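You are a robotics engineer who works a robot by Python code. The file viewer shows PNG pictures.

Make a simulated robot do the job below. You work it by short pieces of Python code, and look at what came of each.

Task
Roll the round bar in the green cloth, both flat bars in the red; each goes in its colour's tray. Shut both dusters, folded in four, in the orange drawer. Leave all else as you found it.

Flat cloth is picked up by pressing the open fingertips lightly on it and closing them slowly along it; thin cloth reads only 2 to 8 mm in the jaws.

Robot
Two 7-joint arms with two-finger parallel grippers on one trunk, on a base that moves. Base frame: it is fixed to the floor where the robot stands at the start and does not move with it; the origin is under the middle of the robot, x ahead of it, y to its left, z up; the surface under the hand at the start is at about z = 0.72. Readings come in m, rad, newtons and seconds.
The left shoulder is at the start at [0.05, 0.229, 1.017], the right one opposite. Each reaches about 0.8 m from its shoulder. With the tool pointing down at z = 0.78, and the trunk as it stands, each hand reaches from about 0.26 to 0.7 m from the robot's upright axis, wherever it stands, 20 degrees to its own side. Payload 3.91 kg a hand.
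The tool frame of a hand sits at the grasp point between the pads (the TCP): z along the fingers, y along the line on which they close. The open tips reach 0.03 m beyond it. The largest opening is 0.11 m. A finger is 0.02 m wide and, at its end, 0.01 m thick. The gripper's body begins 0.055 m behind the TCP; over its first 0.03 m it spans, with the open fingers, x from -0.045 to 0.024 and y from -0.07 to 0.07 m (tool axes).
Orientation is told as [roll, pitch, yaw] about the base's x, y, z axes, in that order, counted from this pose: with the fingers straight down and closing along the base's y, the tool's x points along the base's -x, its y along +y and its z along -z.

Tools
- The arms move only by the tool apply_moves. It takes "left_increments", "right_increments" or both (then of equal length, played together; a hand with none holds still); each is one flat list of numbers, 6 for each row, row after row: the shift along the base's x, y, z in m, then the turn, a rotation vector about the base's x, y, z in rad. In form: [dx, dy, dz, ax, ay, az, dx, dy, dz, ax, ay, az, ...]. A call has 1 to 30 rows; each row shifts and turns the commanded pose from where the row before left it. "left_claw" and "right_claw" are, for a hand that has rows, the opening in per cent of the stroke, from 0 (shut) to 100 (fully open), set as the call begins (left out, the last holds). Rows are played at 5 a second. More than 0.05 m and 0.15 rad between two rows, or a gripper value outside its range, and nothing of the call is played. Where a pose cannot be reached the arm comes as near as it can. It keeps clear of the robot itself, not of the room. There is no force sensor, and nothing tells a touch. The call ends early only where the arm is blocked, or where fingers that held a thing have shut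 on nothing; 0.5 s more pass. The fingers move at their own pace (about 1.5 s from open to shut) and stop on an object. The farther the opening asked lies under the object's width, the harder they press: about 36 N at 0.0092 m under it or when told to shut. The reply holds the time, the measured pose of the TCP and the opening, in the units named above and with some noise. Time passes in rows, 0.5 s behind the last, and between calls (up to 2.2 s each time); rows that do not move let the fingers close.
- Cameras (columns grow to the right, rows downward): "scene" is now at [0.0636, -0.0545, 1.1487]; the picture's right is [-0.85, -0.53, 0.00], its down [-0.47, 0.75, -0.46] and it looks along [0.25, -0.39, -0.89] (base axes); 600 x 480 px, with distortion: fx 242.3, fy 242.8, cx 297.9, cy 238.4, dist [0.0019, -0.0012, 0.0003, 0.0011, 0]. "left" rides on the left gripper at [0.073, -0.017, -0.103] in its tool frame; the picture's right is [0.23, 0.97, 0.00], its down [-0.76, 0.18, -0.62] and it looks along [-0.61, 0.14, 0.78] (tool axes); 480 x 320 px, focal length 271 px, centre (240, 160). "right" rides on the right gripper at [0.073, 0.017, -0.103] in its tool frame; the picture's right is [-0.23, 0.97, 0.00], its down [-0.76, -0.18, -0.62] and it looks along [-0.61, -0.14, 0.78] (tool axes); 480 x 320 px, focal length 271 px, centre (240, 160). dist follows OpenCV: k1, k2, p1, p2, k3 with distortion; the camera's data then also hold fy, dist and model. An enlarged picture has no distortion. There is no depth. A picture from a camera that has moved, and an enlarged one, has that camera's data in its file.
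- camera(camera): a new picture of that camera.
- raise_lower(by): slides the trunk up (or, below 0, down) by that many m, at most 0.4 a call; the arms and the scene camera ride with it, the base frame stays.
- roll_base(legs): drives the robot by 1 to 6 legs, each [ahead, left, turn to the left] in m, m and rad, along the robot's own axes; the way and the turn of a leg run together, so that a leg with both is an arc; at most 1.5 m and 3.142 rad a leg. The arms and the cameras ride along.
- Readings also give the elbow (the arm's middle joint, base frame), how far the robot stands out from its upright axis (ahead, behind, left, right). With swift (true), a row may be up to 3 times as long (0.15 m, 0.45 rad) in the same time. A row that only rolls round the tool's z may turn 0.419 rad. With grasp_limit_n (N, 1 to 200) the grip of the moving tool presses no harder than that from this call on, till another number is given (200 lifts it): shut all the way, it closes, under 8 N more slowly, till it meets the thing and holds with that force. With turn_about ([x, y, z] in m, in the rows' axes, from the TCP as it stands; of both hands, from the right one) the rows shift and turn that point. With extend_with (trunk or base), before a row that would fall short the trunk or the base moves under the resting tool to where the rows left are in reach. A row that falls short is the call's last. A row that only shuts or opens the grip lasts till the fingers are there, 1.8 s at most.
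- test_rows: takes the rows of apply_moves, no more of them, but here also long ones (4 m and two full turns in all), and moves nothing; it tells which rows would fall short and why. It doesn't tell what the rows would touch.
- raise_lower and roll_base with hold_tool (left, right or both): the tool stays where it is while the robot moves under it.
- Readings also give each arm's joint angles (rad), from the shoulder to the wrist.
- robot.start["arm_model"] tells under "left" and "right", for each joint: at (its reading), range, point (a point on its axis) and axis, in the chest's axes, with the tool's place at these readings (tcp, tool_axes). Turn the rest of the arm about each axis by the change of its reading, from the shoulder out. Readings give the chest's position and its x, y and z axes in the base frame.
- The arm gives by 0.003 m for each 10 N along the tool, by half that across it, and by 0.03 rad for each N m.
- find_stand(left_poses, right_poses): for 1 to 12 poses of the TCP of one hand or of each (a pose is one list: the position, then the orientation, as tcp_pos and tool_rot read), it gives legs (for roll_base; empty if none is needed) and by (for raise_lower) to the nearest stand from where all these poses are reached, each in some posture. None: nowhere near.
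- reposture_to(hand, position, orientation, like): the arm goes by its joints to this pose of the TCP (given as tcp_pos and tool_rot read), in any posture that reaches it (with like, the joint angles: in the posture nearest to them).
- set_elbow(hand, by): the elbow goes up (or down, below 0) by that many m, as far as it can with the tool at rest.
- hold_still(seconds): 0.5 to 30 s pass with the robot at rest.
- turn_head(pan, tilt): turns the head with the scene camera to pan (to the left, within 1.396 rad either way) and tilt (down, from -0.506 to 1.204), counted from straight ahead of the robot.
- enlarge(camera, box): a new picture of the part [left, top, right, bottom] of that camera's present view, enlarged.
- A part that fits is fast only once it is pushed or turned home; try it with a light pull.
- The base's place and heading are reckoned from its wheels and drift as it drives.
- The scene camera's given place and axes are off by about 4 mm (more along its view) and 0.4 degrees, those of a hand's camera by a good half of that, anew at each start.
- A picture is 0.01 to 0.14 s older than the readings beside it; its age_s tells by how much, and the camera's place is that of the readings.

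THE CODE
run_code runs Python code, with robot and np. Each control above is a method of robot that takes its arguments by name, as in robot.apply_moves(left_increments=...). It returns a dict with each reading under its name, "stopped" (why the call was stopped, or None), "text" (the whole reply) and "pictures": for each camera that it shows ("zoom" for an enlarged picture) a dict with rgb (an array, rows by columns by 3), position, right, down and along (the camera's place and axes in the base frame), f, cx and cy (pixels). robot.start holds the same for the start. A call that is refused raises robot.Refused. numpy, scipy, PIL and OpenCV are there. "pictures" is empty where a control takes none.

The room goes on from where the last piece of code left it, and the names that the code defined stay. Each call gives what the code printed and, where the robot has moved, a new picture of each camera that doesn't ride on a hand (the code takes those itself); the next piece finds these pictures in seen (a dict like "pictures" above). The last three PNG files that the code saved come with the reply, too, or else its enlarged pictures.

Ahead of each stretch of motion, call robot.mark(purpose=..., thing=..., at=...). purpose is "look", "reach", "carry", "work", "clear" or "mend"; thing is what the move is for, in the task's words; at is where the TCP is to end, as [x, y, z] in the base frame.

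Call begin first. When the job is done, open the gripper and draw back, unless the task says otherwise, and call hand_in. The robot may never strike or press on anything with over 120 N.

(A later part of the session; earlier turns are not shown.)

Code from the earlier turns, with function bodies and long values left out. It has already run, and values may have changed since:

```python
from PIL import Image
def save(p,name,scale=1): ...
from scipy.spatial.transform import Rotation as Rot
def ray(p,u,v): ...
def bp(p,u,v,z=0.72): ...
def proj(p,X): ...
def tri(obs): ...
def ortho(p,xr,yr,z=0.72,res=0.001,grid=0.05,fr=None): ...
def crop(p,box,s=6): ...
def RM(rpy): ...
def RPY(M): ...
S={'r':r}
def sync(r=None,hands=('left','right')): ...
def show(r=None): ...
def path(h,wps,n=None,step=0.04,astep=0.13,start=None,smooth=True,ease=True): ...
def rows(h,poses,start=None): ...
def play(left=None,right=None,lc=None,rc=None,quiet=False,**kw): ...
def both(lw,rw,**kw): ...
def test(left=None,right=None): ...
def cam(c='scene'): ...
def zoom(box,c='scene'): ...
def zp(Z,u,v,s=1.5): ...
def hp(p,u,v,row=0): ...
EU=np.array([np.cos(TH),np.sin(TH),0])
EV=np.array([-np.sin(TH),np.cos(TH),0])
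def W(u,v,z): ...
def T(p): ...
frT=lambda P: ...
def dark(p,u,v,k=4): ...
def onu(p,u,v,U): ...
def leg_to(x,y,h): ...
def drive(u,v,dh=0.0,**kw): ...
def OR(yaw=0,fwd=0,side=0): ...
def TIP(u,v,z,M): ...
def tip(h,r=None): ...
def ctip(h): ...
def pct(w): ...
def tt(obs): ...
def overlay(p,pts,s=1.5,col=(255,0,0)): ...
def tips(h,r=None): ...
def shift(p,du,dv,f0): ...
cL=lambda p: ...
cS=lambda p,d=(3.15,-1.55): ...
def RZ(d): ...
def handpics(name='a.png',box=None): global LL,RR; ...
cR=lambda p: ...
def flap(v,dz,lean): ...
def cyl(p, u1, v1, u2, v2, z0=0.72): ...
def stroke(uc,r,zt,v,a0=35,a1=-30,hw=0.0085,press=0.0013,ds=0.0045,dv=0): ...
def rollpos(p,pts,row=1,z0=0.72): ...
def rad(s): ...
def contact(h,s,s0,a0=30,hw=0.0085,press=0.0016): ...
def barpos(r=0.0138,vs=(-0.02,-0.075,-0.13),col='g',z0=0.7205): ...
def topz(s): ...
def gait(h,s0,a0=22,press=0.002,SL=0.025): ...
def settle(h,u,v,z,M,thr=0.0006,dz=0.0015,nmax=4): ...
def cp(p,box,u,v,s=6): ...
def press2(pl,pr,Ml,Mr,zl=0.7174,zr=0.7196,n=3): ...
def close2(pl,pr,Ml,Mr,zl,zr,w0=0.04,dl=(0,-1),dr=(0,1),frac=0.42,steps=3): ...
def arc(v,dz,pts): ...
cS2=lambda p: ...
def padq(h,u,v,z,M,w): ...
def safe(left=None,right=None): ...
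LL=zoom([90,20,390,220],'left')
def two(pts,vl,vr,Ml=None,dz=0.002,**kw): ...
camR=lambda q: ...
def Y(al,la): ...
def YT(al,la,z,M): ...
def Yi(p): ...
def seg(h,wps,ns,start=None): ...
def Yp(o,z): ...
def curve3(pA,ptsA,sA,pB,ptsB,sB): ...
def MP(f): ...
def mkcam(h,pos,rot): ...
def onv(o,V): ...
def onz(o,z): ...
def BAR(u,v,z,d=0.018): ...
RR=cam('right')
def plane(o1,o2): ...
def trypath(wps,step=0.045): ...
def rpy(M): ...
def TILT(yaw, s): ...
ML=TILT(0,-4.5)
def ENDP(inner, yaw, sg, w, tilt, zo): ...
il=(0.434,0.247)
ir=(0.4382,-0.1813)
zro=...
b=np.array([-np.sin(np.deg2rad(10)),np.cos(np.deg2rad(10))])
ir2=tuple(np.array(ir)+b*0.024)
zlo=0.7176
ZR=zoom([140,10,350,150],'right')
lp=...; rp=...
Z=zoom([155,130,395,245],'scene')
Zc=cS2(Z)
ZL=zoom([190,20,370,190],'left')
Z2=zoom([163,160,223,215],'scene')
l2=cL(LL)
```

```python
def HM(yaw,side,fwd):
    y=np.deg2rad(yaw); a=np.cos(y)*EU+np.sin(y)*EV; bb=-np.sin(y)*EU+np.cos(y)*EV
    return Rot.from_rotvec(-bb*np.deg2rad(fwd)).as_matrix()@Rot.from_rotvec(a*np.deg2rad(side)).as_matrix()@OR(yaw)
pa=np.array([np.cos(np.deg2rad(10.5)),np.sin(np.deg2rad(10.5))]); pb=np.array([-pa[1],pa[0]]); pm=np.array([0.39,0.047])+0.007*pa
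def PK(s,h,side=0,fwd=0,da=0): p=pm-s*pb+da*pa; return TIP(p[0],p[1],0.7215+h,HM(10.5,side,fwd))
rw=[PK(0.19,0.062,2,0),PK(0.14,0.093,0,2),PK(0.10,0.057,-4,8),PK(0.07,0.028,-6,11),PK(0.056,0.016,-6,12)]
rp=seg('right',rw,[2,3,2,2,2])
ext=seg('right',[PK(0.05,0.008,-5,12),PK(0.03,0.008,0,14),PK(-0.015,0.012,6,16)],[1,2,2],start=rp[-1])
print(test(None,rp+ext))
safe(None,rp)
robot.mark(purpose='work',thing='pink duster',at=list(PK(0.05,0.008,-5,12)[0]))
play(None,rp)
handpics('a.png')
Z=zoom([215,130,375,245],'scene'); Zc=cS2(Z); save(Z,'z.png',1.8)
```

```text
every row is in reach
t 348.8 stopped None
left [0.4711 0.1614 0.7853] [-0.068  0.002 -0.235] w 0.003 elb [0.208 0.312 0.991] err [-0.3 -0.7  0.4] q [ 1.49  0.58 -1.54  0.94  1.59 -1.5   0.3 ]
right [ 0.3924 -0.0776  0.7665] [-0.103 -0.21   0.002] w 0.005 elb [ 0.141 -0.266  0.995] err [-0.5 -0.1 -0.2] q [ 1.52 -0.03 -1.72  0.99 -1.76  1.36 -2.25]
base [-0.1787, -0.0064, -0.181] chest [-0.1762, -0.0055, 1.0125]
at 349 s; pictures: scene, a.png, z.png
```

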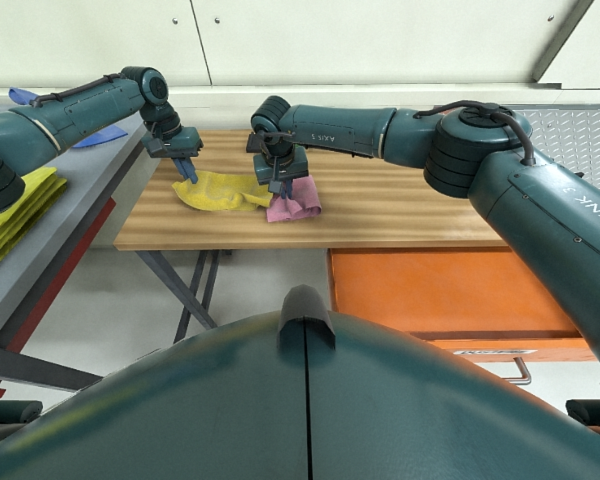

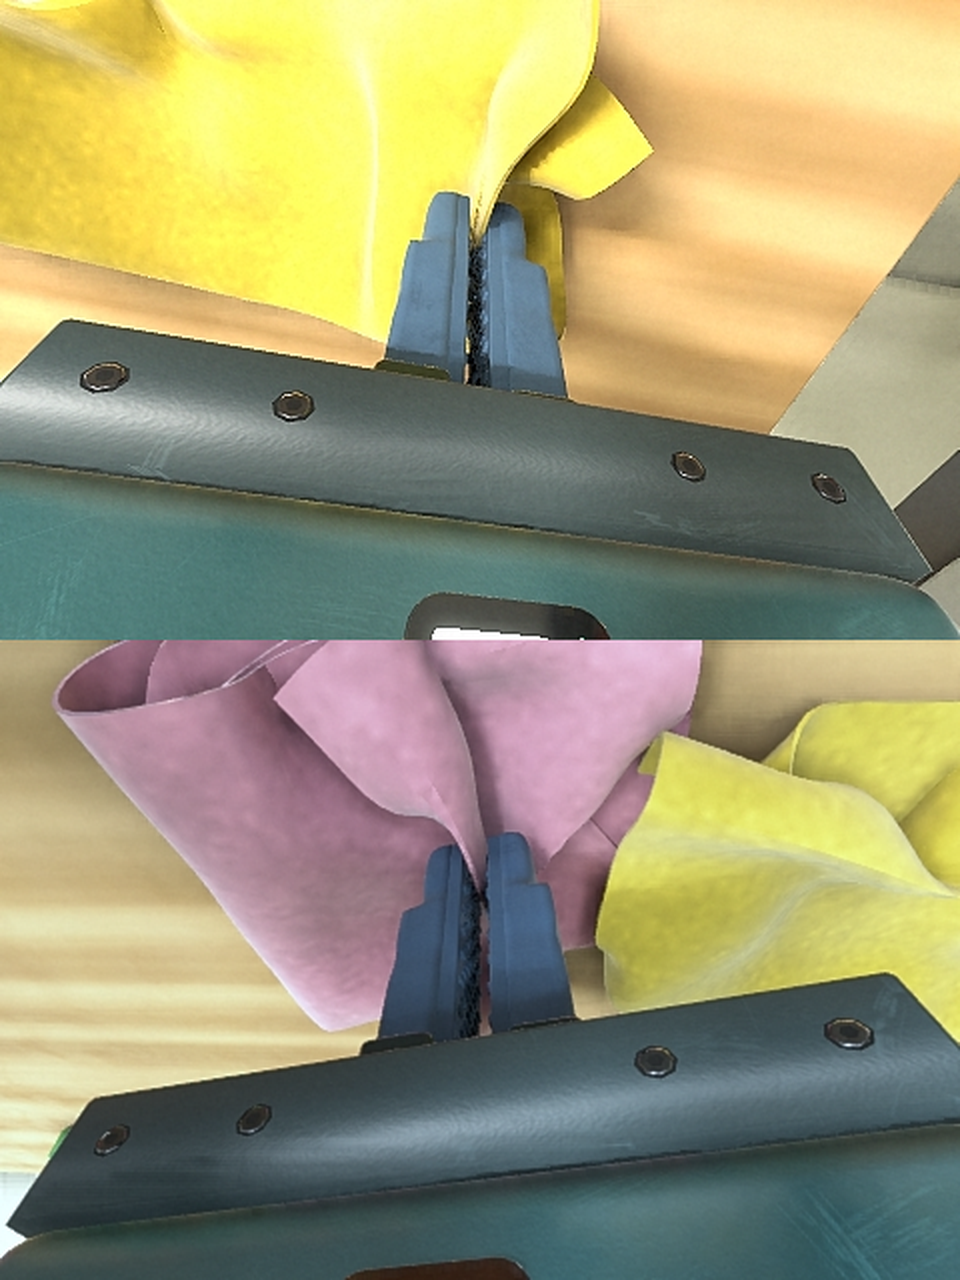

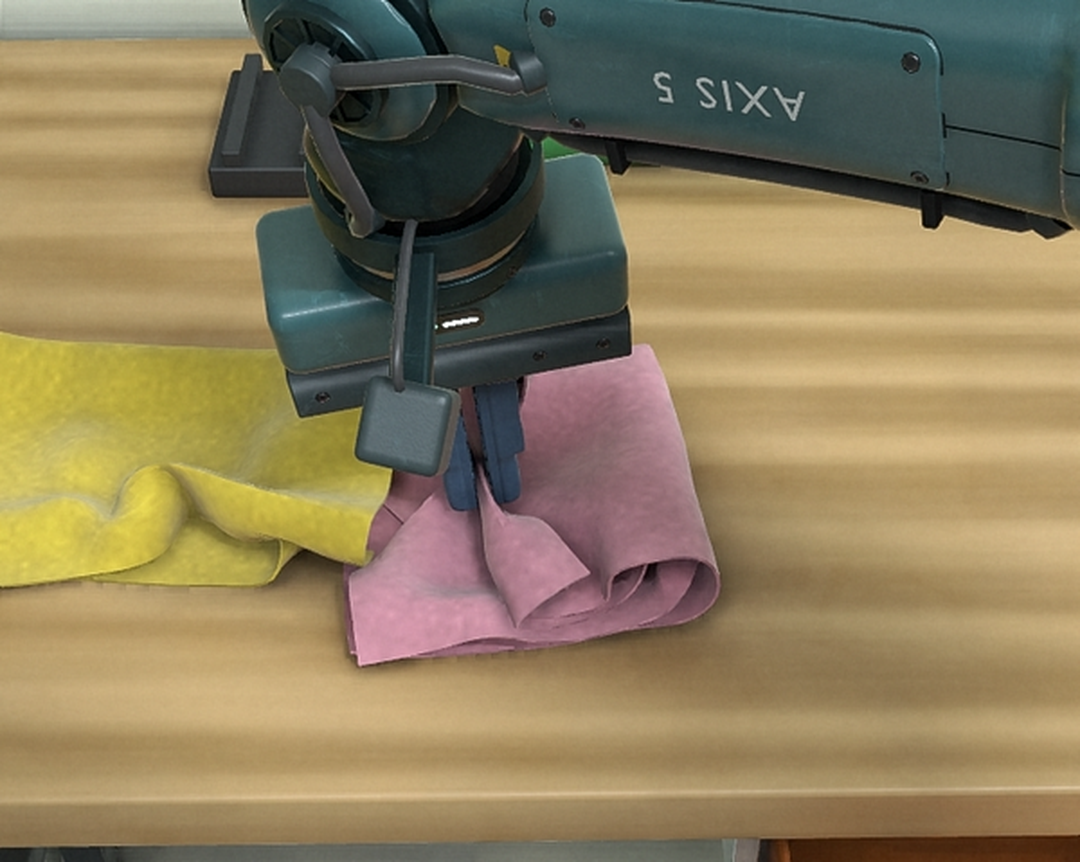

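```python
r2=cR(RR)
def PS(p): d=np.array(p[:2])-pm; return np.array([-d@pb,d@pa,p[2]-0.7205]).round(3)
print('corner',PS(tt([hp(r2,275,700,1),zp(Zc,588,573,1.8)])[0]))
print('fold near',PS(tt([hp(r2,55,705,1),zp(Zc,718,580,1.8)])[0]),'far',PS(tt([hp(r2,325,1028,1),zp(Zc,648,346,1.8)])[0]))
print('P1',PS(T(bp(*zp(Zc,359,665,1.8),0.723))),'tip',PS(tip('right')))
Z2=zoom([260,170,330,230],'scene'); save(Z2,'z2.png',1.8)
ZR=zoom([10,0,340,220],'right'); save(ZR,'zr.png',2.2)
```

```text
corner [ 0.082 -0.061  0.024]
fold near [ 0.127 -0.071  0.023] far [0.125 0.047 0.033]
P1 [-0.005 -0.073  0.002] tip [ 0.056 -0.     0.017]
at 349 s; pictures: z2.png, zr.png
```

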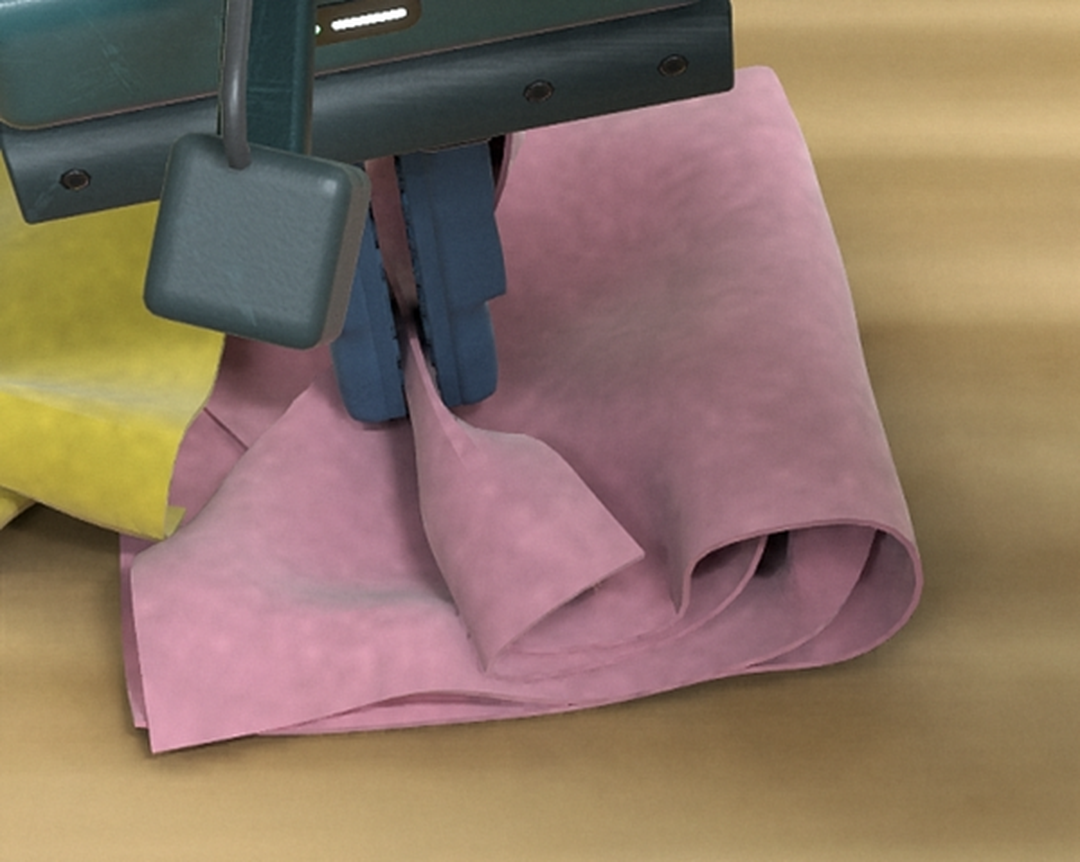

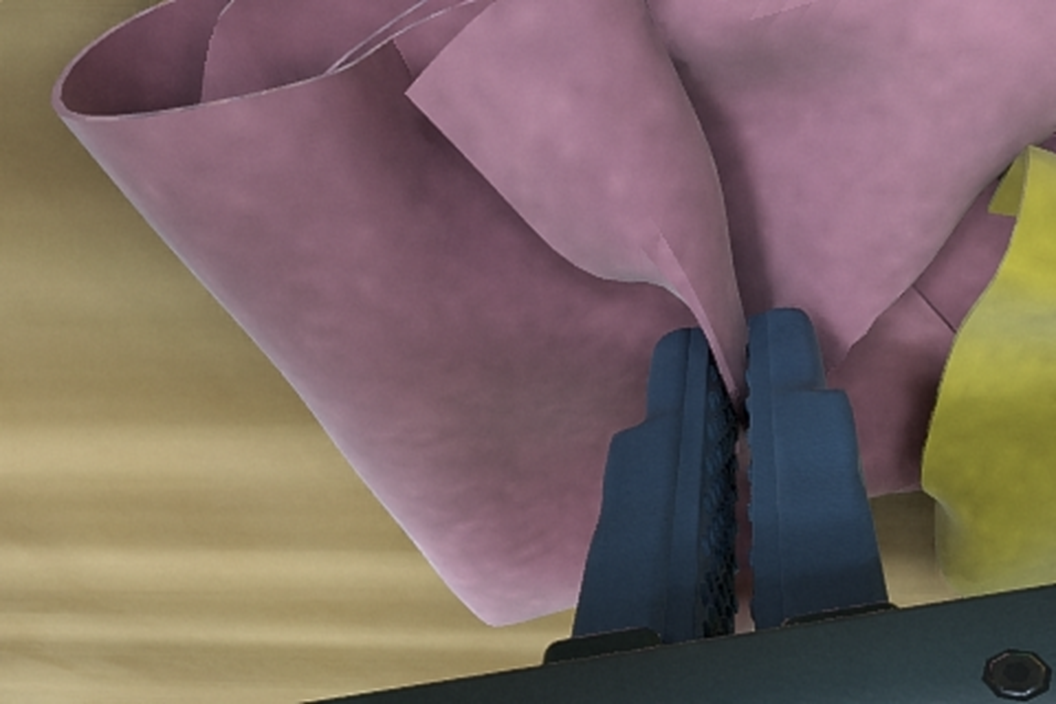

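```python
def OUT(p2,z,M,w,sg):
    # pose that puts the outer finger's inner tip edge at p2,z; sg=+1 if the outer finger is the +y (left) one
    c=W(p2[0],p2[1],z)-sg*M[:,1]*w/2
    return (c-0.03*M[:,2],M)
def PO(s,h,w,side,fwd,da=0): return OUT(pm-s*pb+da*pa,0.7215+h,HM(10.5,side,fwd),w,-1)
print(T(HM(10.5,0,0)[:,1]))
rp=[PO(0.058,0.012,0.005,-2,12)]
safe(None,rp); play(None,rp,quiet=True)
rp=[PO(0.059,0.012,0.022,6,12),PO(0.059,0.012,0.04,14,12),PO(0.058,0.012,0.055,21,12)]
rp+=seg('right',[PO(0.035,0.012,0.055,25,12,-0.006),PO(0.008,0.015,0.055,25,12,-0.014),PO(0.0,0.045,0.055,22,12,-0.016),PO(0.06,0.085,0.055,14,8,-0.005)],[2,2,2,2],start=rp[-1])
safe(None,rp)
robot.mark(purpose='work',thing='pink duster',at=list(rp[6][0]))
play(None,rp,rc=pct(0.055),quiet=True)
RR=cam('right'); save(RR,'r.png',2)
Z=zoom([215,140,355,240],'scene'); Zc=cS2(Z); save(Z,'z.png',1.8)
```

```text
[-0.18223553  0.98325491  0.        ]
at 352 s; pictures: scene, r.png, z.png
```

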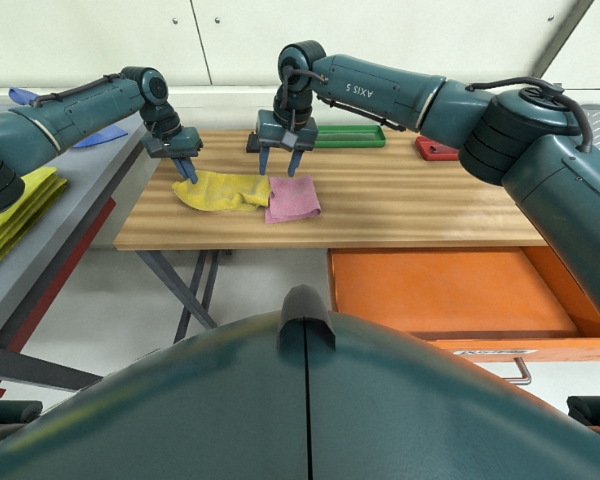

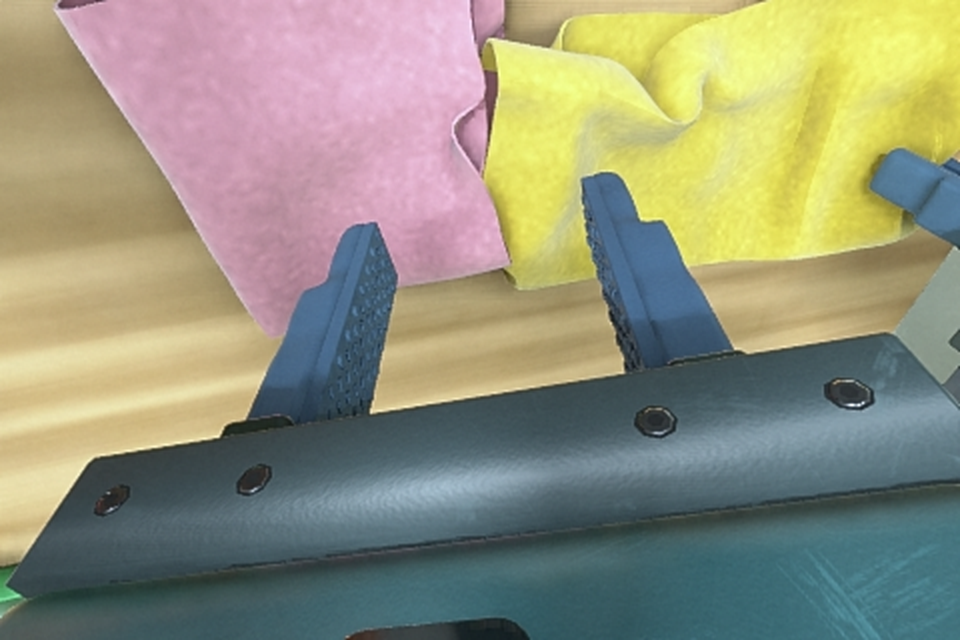

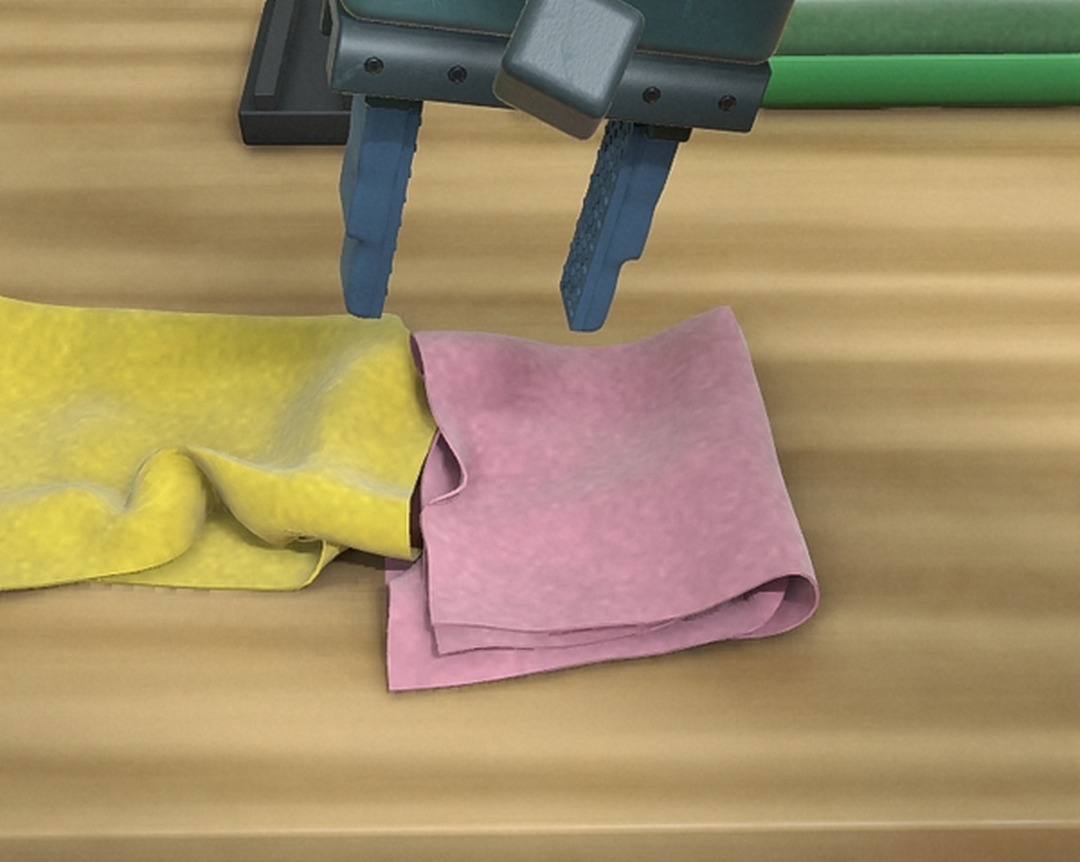

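```python
ya=np.array([np.cos(np.deg2rad(-3)),np.sin(np.deg2rad(-3))]); yb=np.array([-ya[1],ya[0]]); ym=np.array([0.4235,0.055])
def YK(s,h,side=0,fwd=0,da=0): p=ym+s*yb+da*ya; return TIP(p[0],p[1],0.7195+h,HM(-3,side,fwd))
def YS(p): d=np.array(p[:2])-ym; return np.array([d@yb,d@ya,p[2]-0.7205]).round(3)
print(YS(tip('left')))
lw=[YK(0.158,0.063,-2),YK(0.113,0.09,0),YK(0.085,0.06,4),YK(0.062,0.033,6),YK(0.051,0.02,6)]
lp=seg('left',lw,[2,3,2,2,2])
rp=path('right',[TIP(0.422,-0.10,0.785,HM(10.5,3,2))],n=7)
safe(lp,rp)
robot.mark(purpose='work',thing='yellow duster',at=list(lp[-1][0]))
play(lp,rp,rc=pct(0.045),quiet=True)
handpics('a.png')
Z=zoom([195,140,335,240],'scene'); Zc=cS2(Z); save(Z,'z.png',1.8)
```

```text
[0.188 0.    0.035]
Traceback (most recent call last):
  File "code178", line 8, in <module>
    safe(lp,rp)
    ~~~~^^^^^^^
  File "code82", line 10, in safe
    t=test(left[:30] if left else None,right[:30] if right else None)
  File "code10", line 75, in test
    t=robot.test_rows(**a); return t['text']
Refused: give rows for one hand, or as many for the one as for the other
at 352 s; pictures: none, as the robot has not moved
```

```python
rp=rp+[rp[-1]]*(len(lp)-len(rp))
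safe(lp,rp)
robot.mark(purpose='work',thing='yellow duster',at=list(lp[-1][0]))
play(lp,rp,rc=pct(0.045),quiet=True)
print(S['r']['left_gripper_width'])
handpics('a.png')
Z=zoom([195,140,335,240],'scene'); Zc=cS2(Z); save(Z,'z.png',1.8)
```

```text
0.003
at 355 s; pictures: scene, a.png, z.png
```

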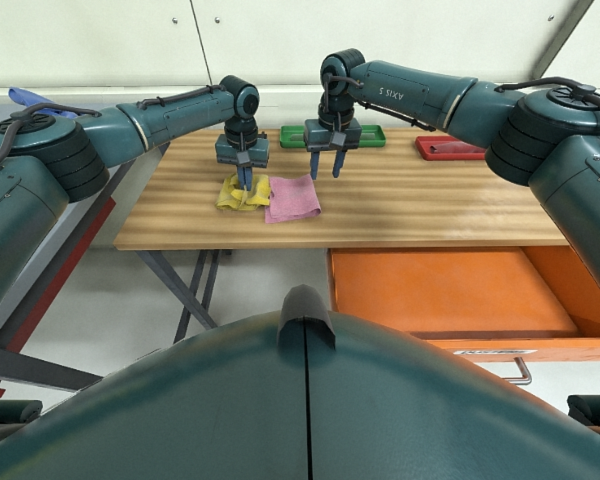

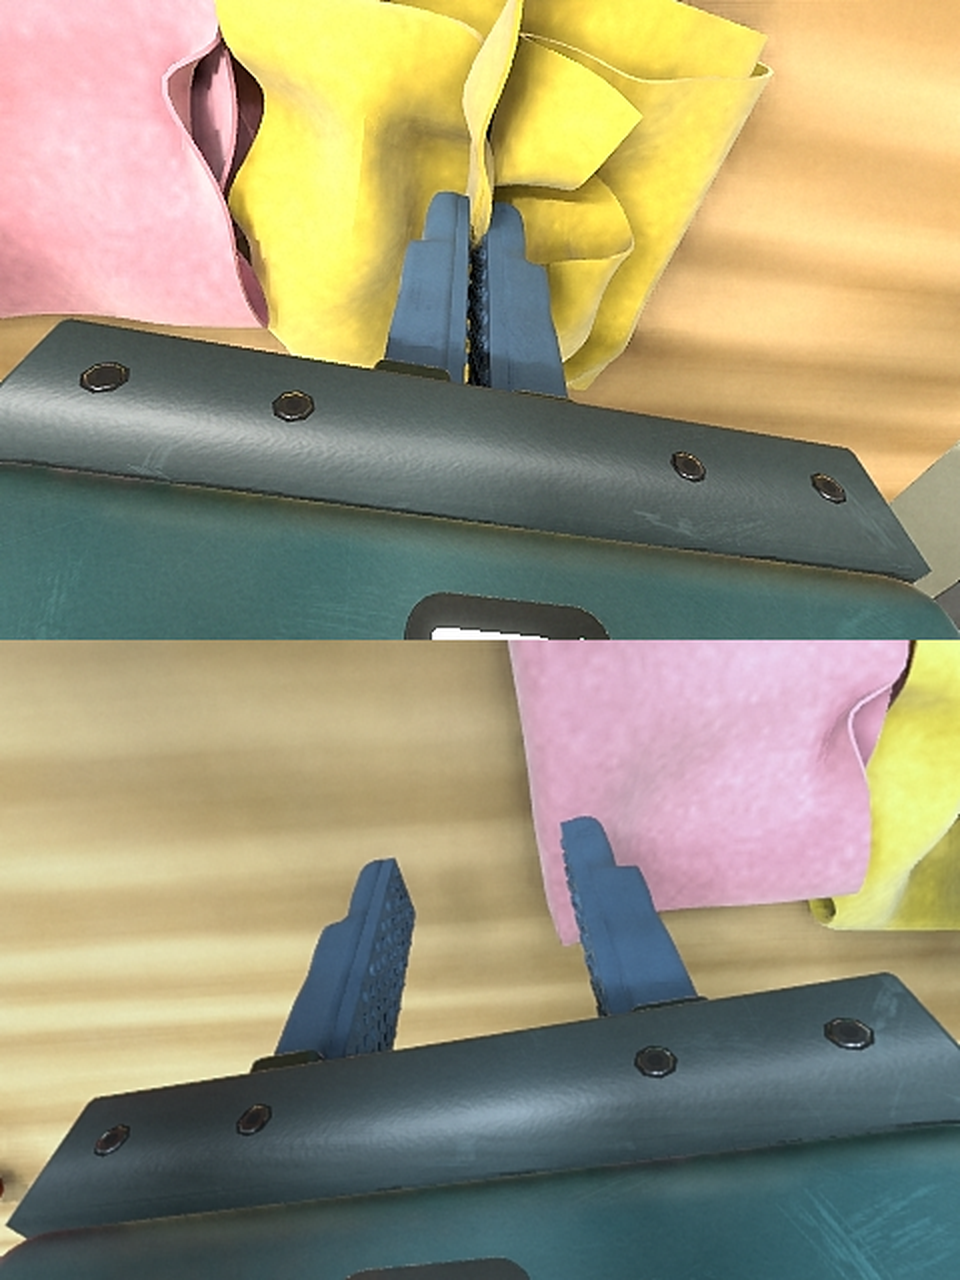

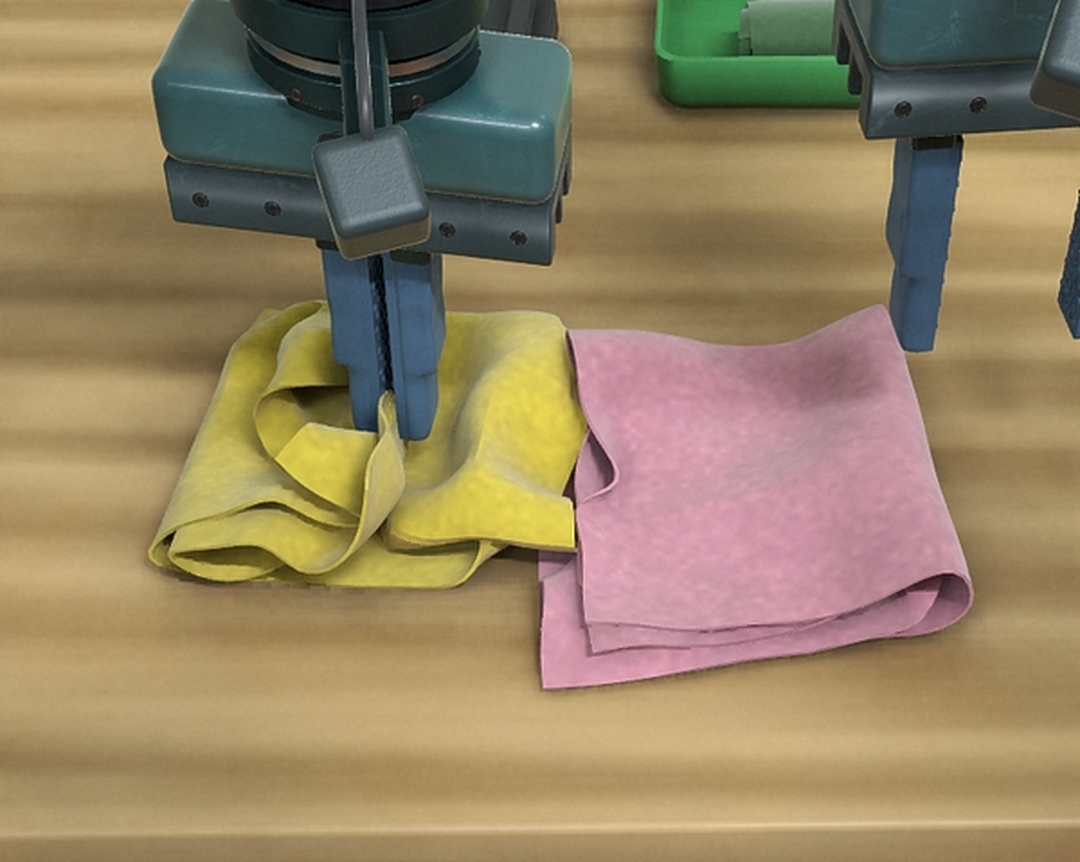

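```python
def YO(s,h,w,side,fwd=0,da=0): return OUT(ym+s*yb+da*ya,0.7195+h,HM(-3,side,fwd),w,+1)
lp=[YO(0.054,0.02,0.018,2),YO(0.058,0.024,0.034,-4),YO(0.066,0.036,0.05,-10),YO(0.082,0.048,0.055,-15),YO(0.098,0.05,0.055,-18)]
safe(lp,None)
robot.mark(purpose='work',thing='yellow duster',at=list(lp[-1][0]))
play(lp,None,lc=pct(0.055),quiet=True)
LL=cam('left'); save(LL,'l.png',2)
Z=zoom([205,160,295,225],'scene'); Zc=cS2(Z); save(Z,'z.png',1.8)
```

```text
at 357 s; pictures: scene, l.png, z.png
```

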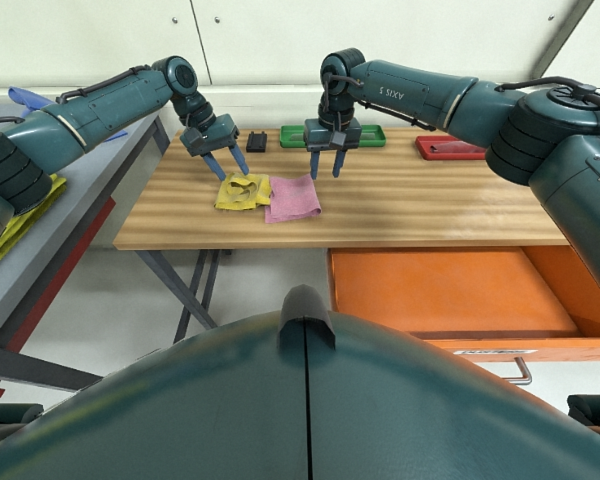

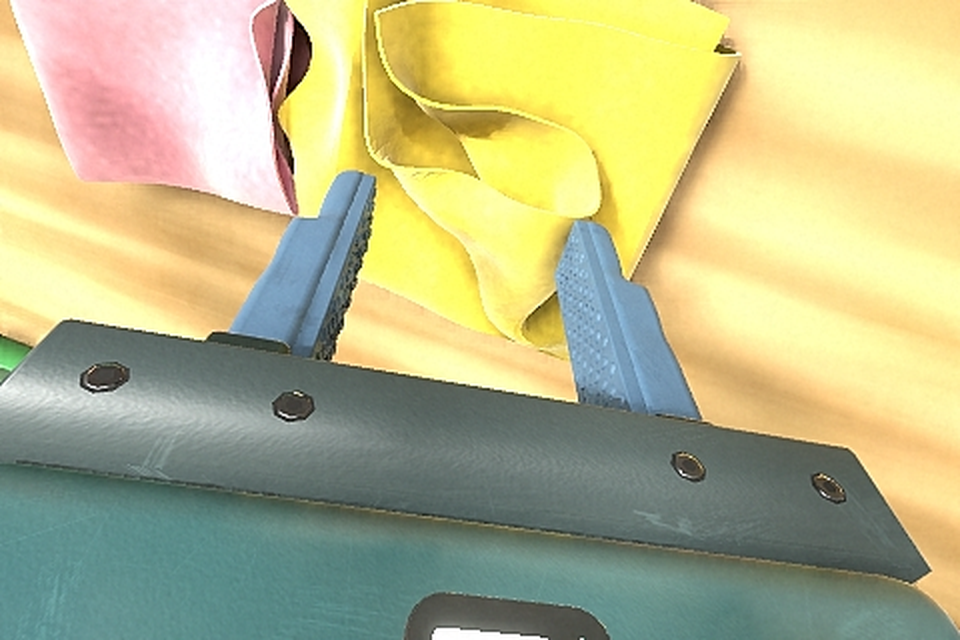

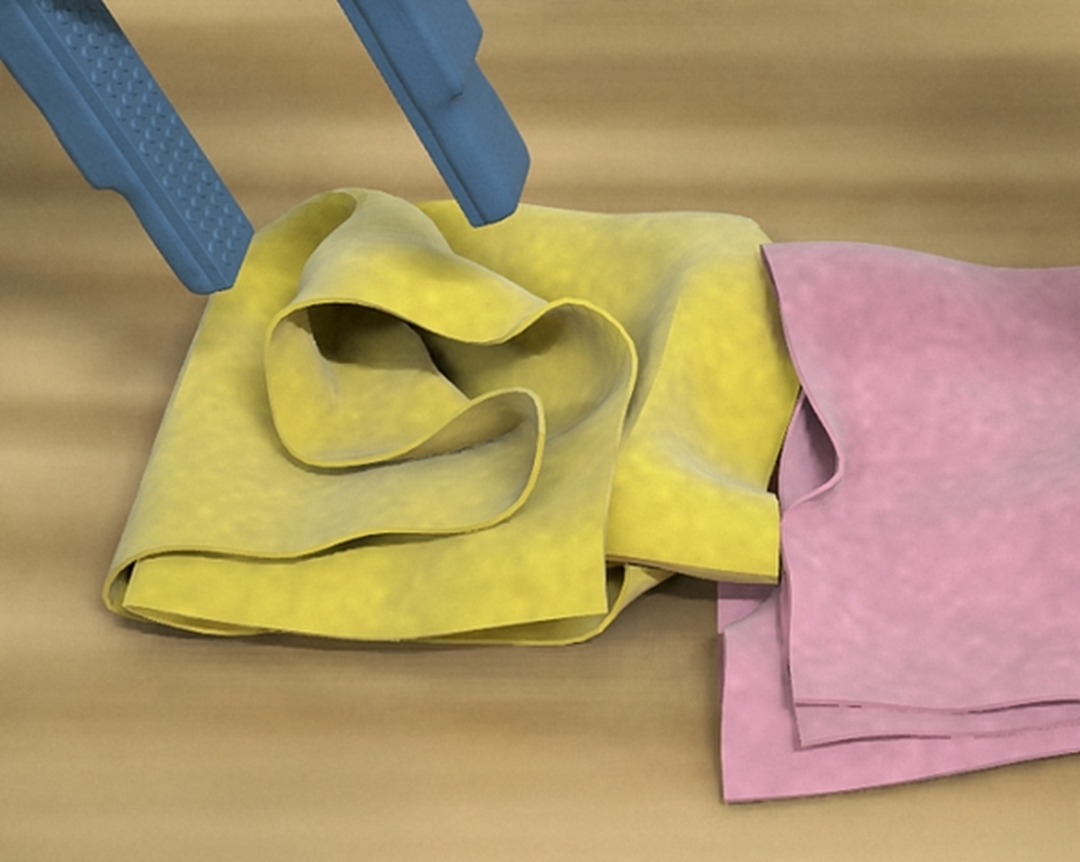

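```python
l2=cL(LL)
def curveY(pA,ptsA,sA,pB,ptsB,sB):
    B=np.array(ptsB,float); t=np.linspace(0,len(B)-1,150); Bd=np.stack([np.interp(t,np.arange(len(B)),B[:,k]) for k in (0,1)],-1)
    for a in ptsA:
        res=[tri([zp(pA,a[0],a[1],sA),zp(pB,b[0],b[1],sB)]) for b in Bd]
        i=int(np.argmin([np.max(r[1]) for r in res])); print(a,Bd[i].round(0),YS(T(res[i][0])),np.round(np.max(res[i][1])*1000,1))
curveY(Zc,[(500,342),(400,315),(320,302)],1.8,l2,[(400,168),(460,174),(500,192),(540,212),(585,218)],2)
curveY(Zc,[(268,350),(280,430)],1.8,l2,[(592,215),(601,195),(597,160),(580,135)],2)
curveY(Zc,[(330,466),(400,455),(470,402)],1.8,l2,[(575,130),(530,116),(490,108),(440,106),(410,92)],2)
curveY(Zc,[(130,562),(290,556),(400,535),(490,528)],1.8,l2,[(735,53),(660,40),(560,22),(480,8),(420,2)],2)
print('B',YS(T(bp(*zp(Zc,607,612,1.8),0.727))),'far end',YS(tt([zp(Zc,345,190,1.8),hp(l2,525,343)])[0]))
ZL=zoom([160,0,380,190],'left'); save(ZL,'zl.png',2)
```

```text
(500, 342) [419. 170.] [ 0.045 -0.     0.032] 0.1
(400, 315) [460. 174.] [ 0.062 -0.01   0.046] 0.1
(320, 302) [511. 198.] [ 0.078 -0.009  0.048] 0.0
(268, 350) [592. 215.] [ 0.099 -0.001  0.026] 3.0
(280, 430) [594. 211.] [ 0.102  0.007 -0.002] 0.0
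(330, 466) [556. 124.] [ 0.081 -0.023  0.015] 0.0
(400, 455) [506. 111.] [ 0.065 -0.022  0.018] 0.1
(470, 402) [435. 104.] [ 0.047 -0.023  0.034] 0.0
(130, 562) [713.  49.] [ 0.115 -0.055  0.015] 0.1
(290, 556) [594.  28.] [ 0.082 -0.051  0.015] 0.0
(400, 535) [510.  13.] [ 0.059 -0.049  0.02 ] 0.1
(490, 528) [446.   5.] [ 0.04  -0.046  0.02 ] 0.1
B [ 0.016 -0.055  0.006] far end [0.095 0.058 0.023]
at 357 s; pictures: zl.png
```

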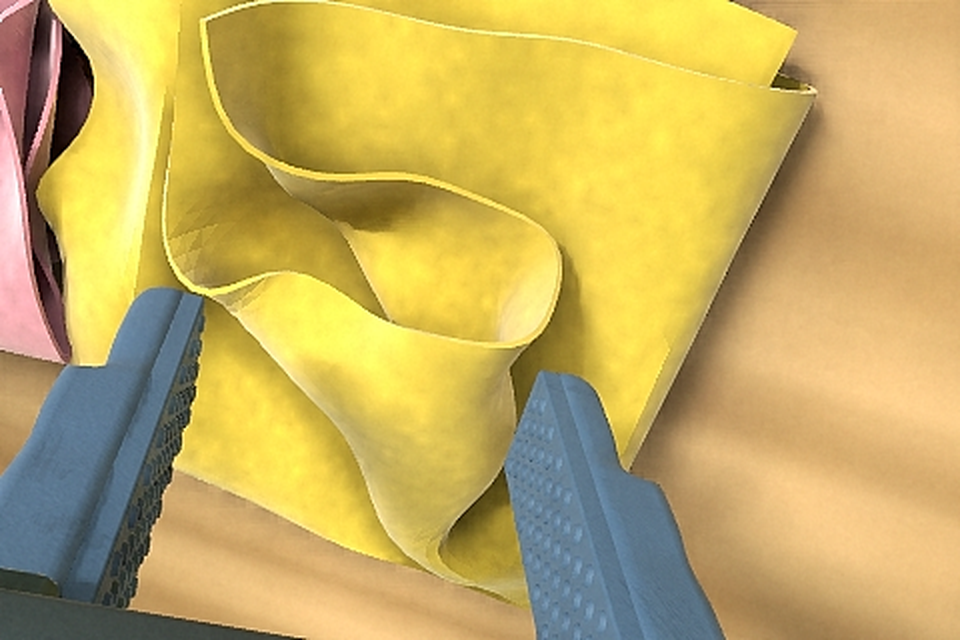

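```python
lw=[YO(0.111,0.03,0.055,-22,0,-0.003),YO(0.106,0.019,0.055,-24,0,-0.004),YO(0.075,0.018,0.055,-25,0,-0.003),YO(0.043,0.018,0.055,-25,0,0.012),YO(0.012,0.019,0.055,-25,2,0.038),YO(0.0,0.045,0.055,-23,3,0.05),YO(0.07,0.08,0.055,-14,2,0.025),YO(0.135,0.065,0.055,-5,0,0.005)]
lp=seg('left',lw,[1,1,2,2,2,2,3,3])
safe(lp,None)
robot.mark(purpose='work',thing='yellow duster',at=list(lp[7][0]))
play(lp,None,quiet=True)
handpics('a.png')
Z=zoom([195,140,335,240],'scene'); Zc=cS2(Z); save(Z,'z.png',1.8)
```

```text
at 360 s; pictures: scene, a.png, z.png
```

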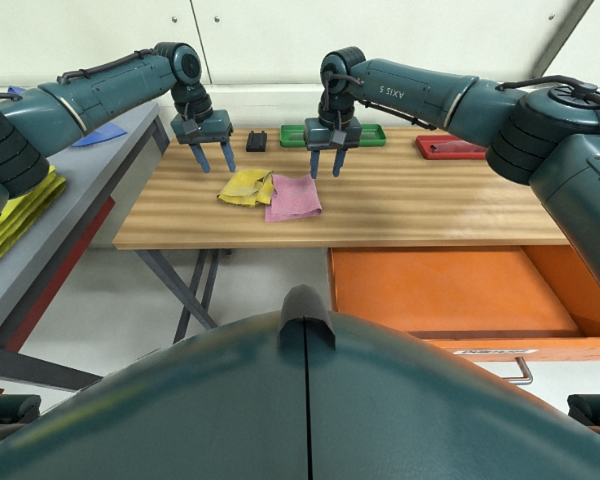

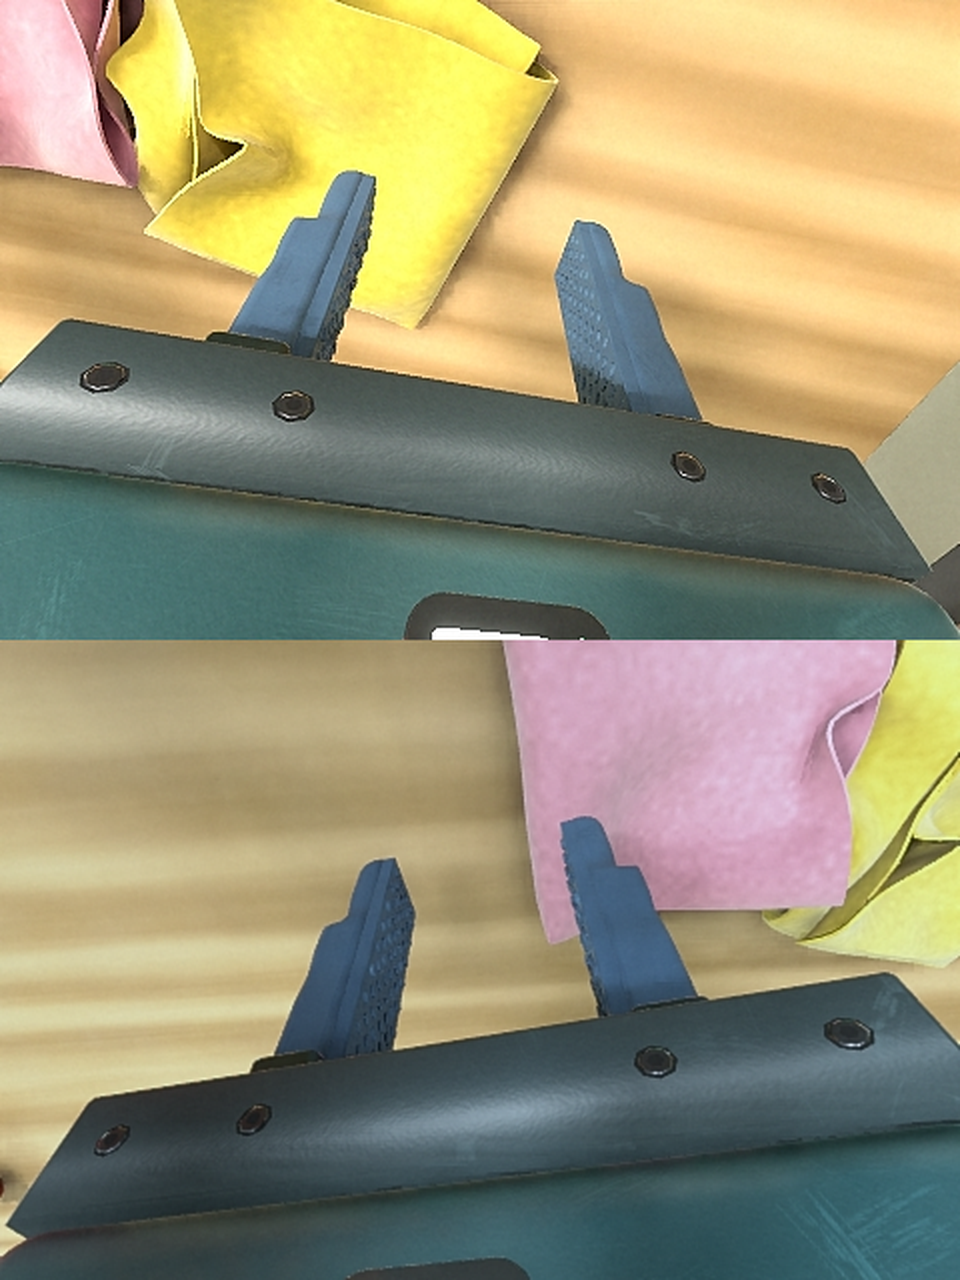

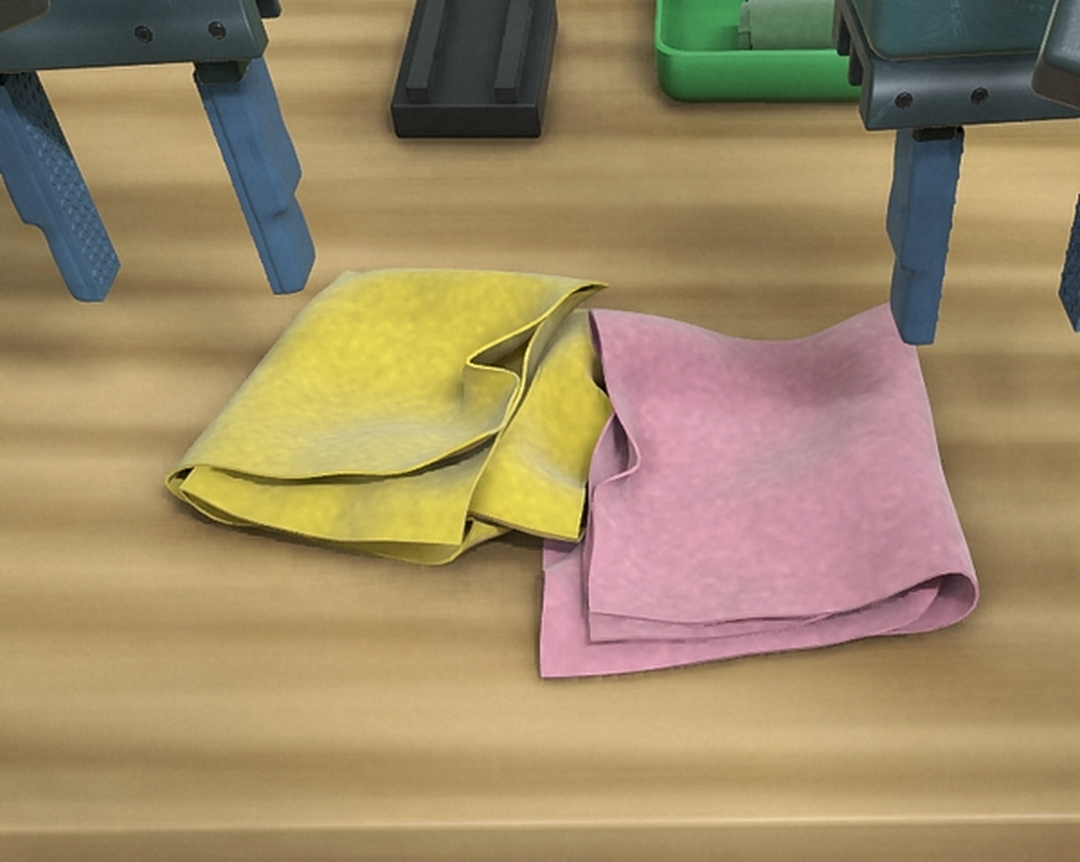

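```python
l2=cL(LL); r2=cR(RR)
print('y near',tt([hp(l2,557,81),zp(Zc,166,482,1.8)]),'y far',tt([hp(l2,416,328),zp(Zc,345,272,1.8)]))
print('y mid',[T(bp(*hp(l2,487,208),z)).round(4) for z in (0.725,0.73)])
print('y far inner corner',tt([hp(l2,145,232),zp(Zc,607,286,1.8)]))
print('p far',tt([hp(r2,550,942,1),zp(Zc,892,303,1.8)]),'p near',[T(bp(*zp(Zc,978,595,1.8),z)).round(4) for z in (0.73,0.735)])
print('p mid',[[T(bp(*hp(r2,a,b,1),z)).round(4) for z in (0.73,0.735)] for a,b in ((503,642),(525,790))])
Image.fromarray(ortho(Zc,(0.29,0.55),(-0.14,0.21),0.73,0.00035,0.05,fr=frT)).save('o.png')
```

```text
y near (array([0.4046, 0.1798, 0.7291]), array([0.8, 0.8])) y far (array([0.5314, 0.1427, 0.7182]), array([3.2, 3.2]))
y mid [array([0.4559, 0.1665, 0.725 ]), array([0.4535, 0.1664, 0.73  ])]
y far inner corner (array([0.4869, 0.0362, 0.745 ]), array([2.3, 2.3]))
p far (array([ 0.4901, -0.0693,  0.7353]), array([3.4, 3.4])) p near [array([ 0.3511, -0.0903,  0.73  ]), array([ 0.3462, -0.0897,  0.735 ])]
p mid [[array([ 0.3749, -0.0896,  0.73  ]), array([ 0.374, -0.09 ,  0.735])], [array([ 0.4216, -0.0827,  0.73  ]), array([ 0.4195, -0.0833,  0.735 ])]]
at 360 s; pictures: o.png
```

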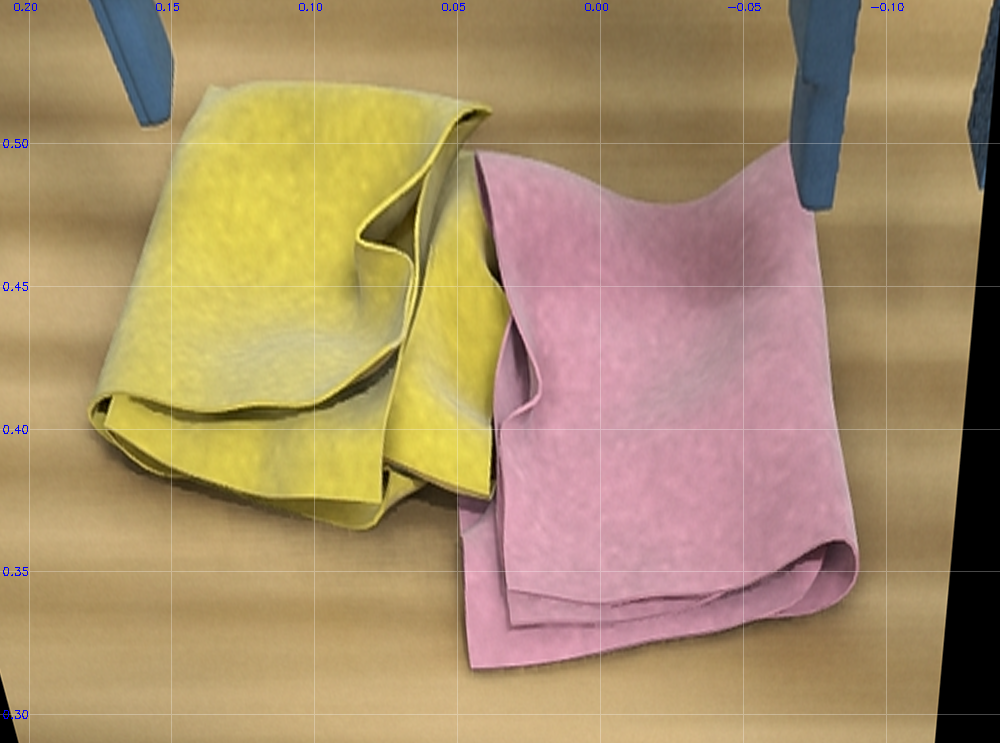

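```python
il=(0.4488,0.134); ir=(0.4123,-0.0514); yl,yr=-18.5,8.5
zlo,zro=0.7172,0.7203
def upz(P,dz): return (P[0]+np.array([0,0,dz]),P[1])
PL=ENDP(il,yl,1,0.047,5,zlo); PR=ENDP(ir,yr,-1,0.047,5,zro)
lp,rp=both([upz(PL,0.04),upz(PL,0.008)],[upz(PR,0.04),upz(PR,0.008)],step=0.02)
lp+=path('left',[PL],n=2,start=lp[-1]); rp+=path('right',[PR],n=2,start=rp[-1])
safe(lp,rp)
robot.mark(purpose='reach',thing='both dusters',at=list(PL[0]))
play(lp,rp,lc=pct(0.047),rc=pct(0.047),quiet=True)
for k in range(3):
    el=tip('left')[2]-ctip('left')[2]; er=tip('right')[2]-ctip('right')[2]; print(zlo,round(el*1e3,1),zro,round(er*1e3,1))
    if el>0.0007 and er>0.0007: break
    if el<=0.0007: zlo-=0.0012
    if er<=0.0007: zro-=0.0012
    play([ENDP(il,yl,1,0.047,5,zlo)],[ENDP(ir,yr,-1,0.047,5,zro)],quiet=True)
for w,t in ((0.035,6.5),(0.023,9)):
    play([ENDP(il,yl,1,w,t,zlo)],[ENDP(ir,yr,-1,w,t,zro)],lc=pct(w),rc=pct(w),quiet=True)
handpics('a.png')
Z=zoom([195,140,335,240],'scene'); Zc=cS2(Z); save(Z,'z.png',1.8)
```

```text
0.7172 1.5 0.7203 1.8
at 364 s; pictures: scene, a.png, z.png
```

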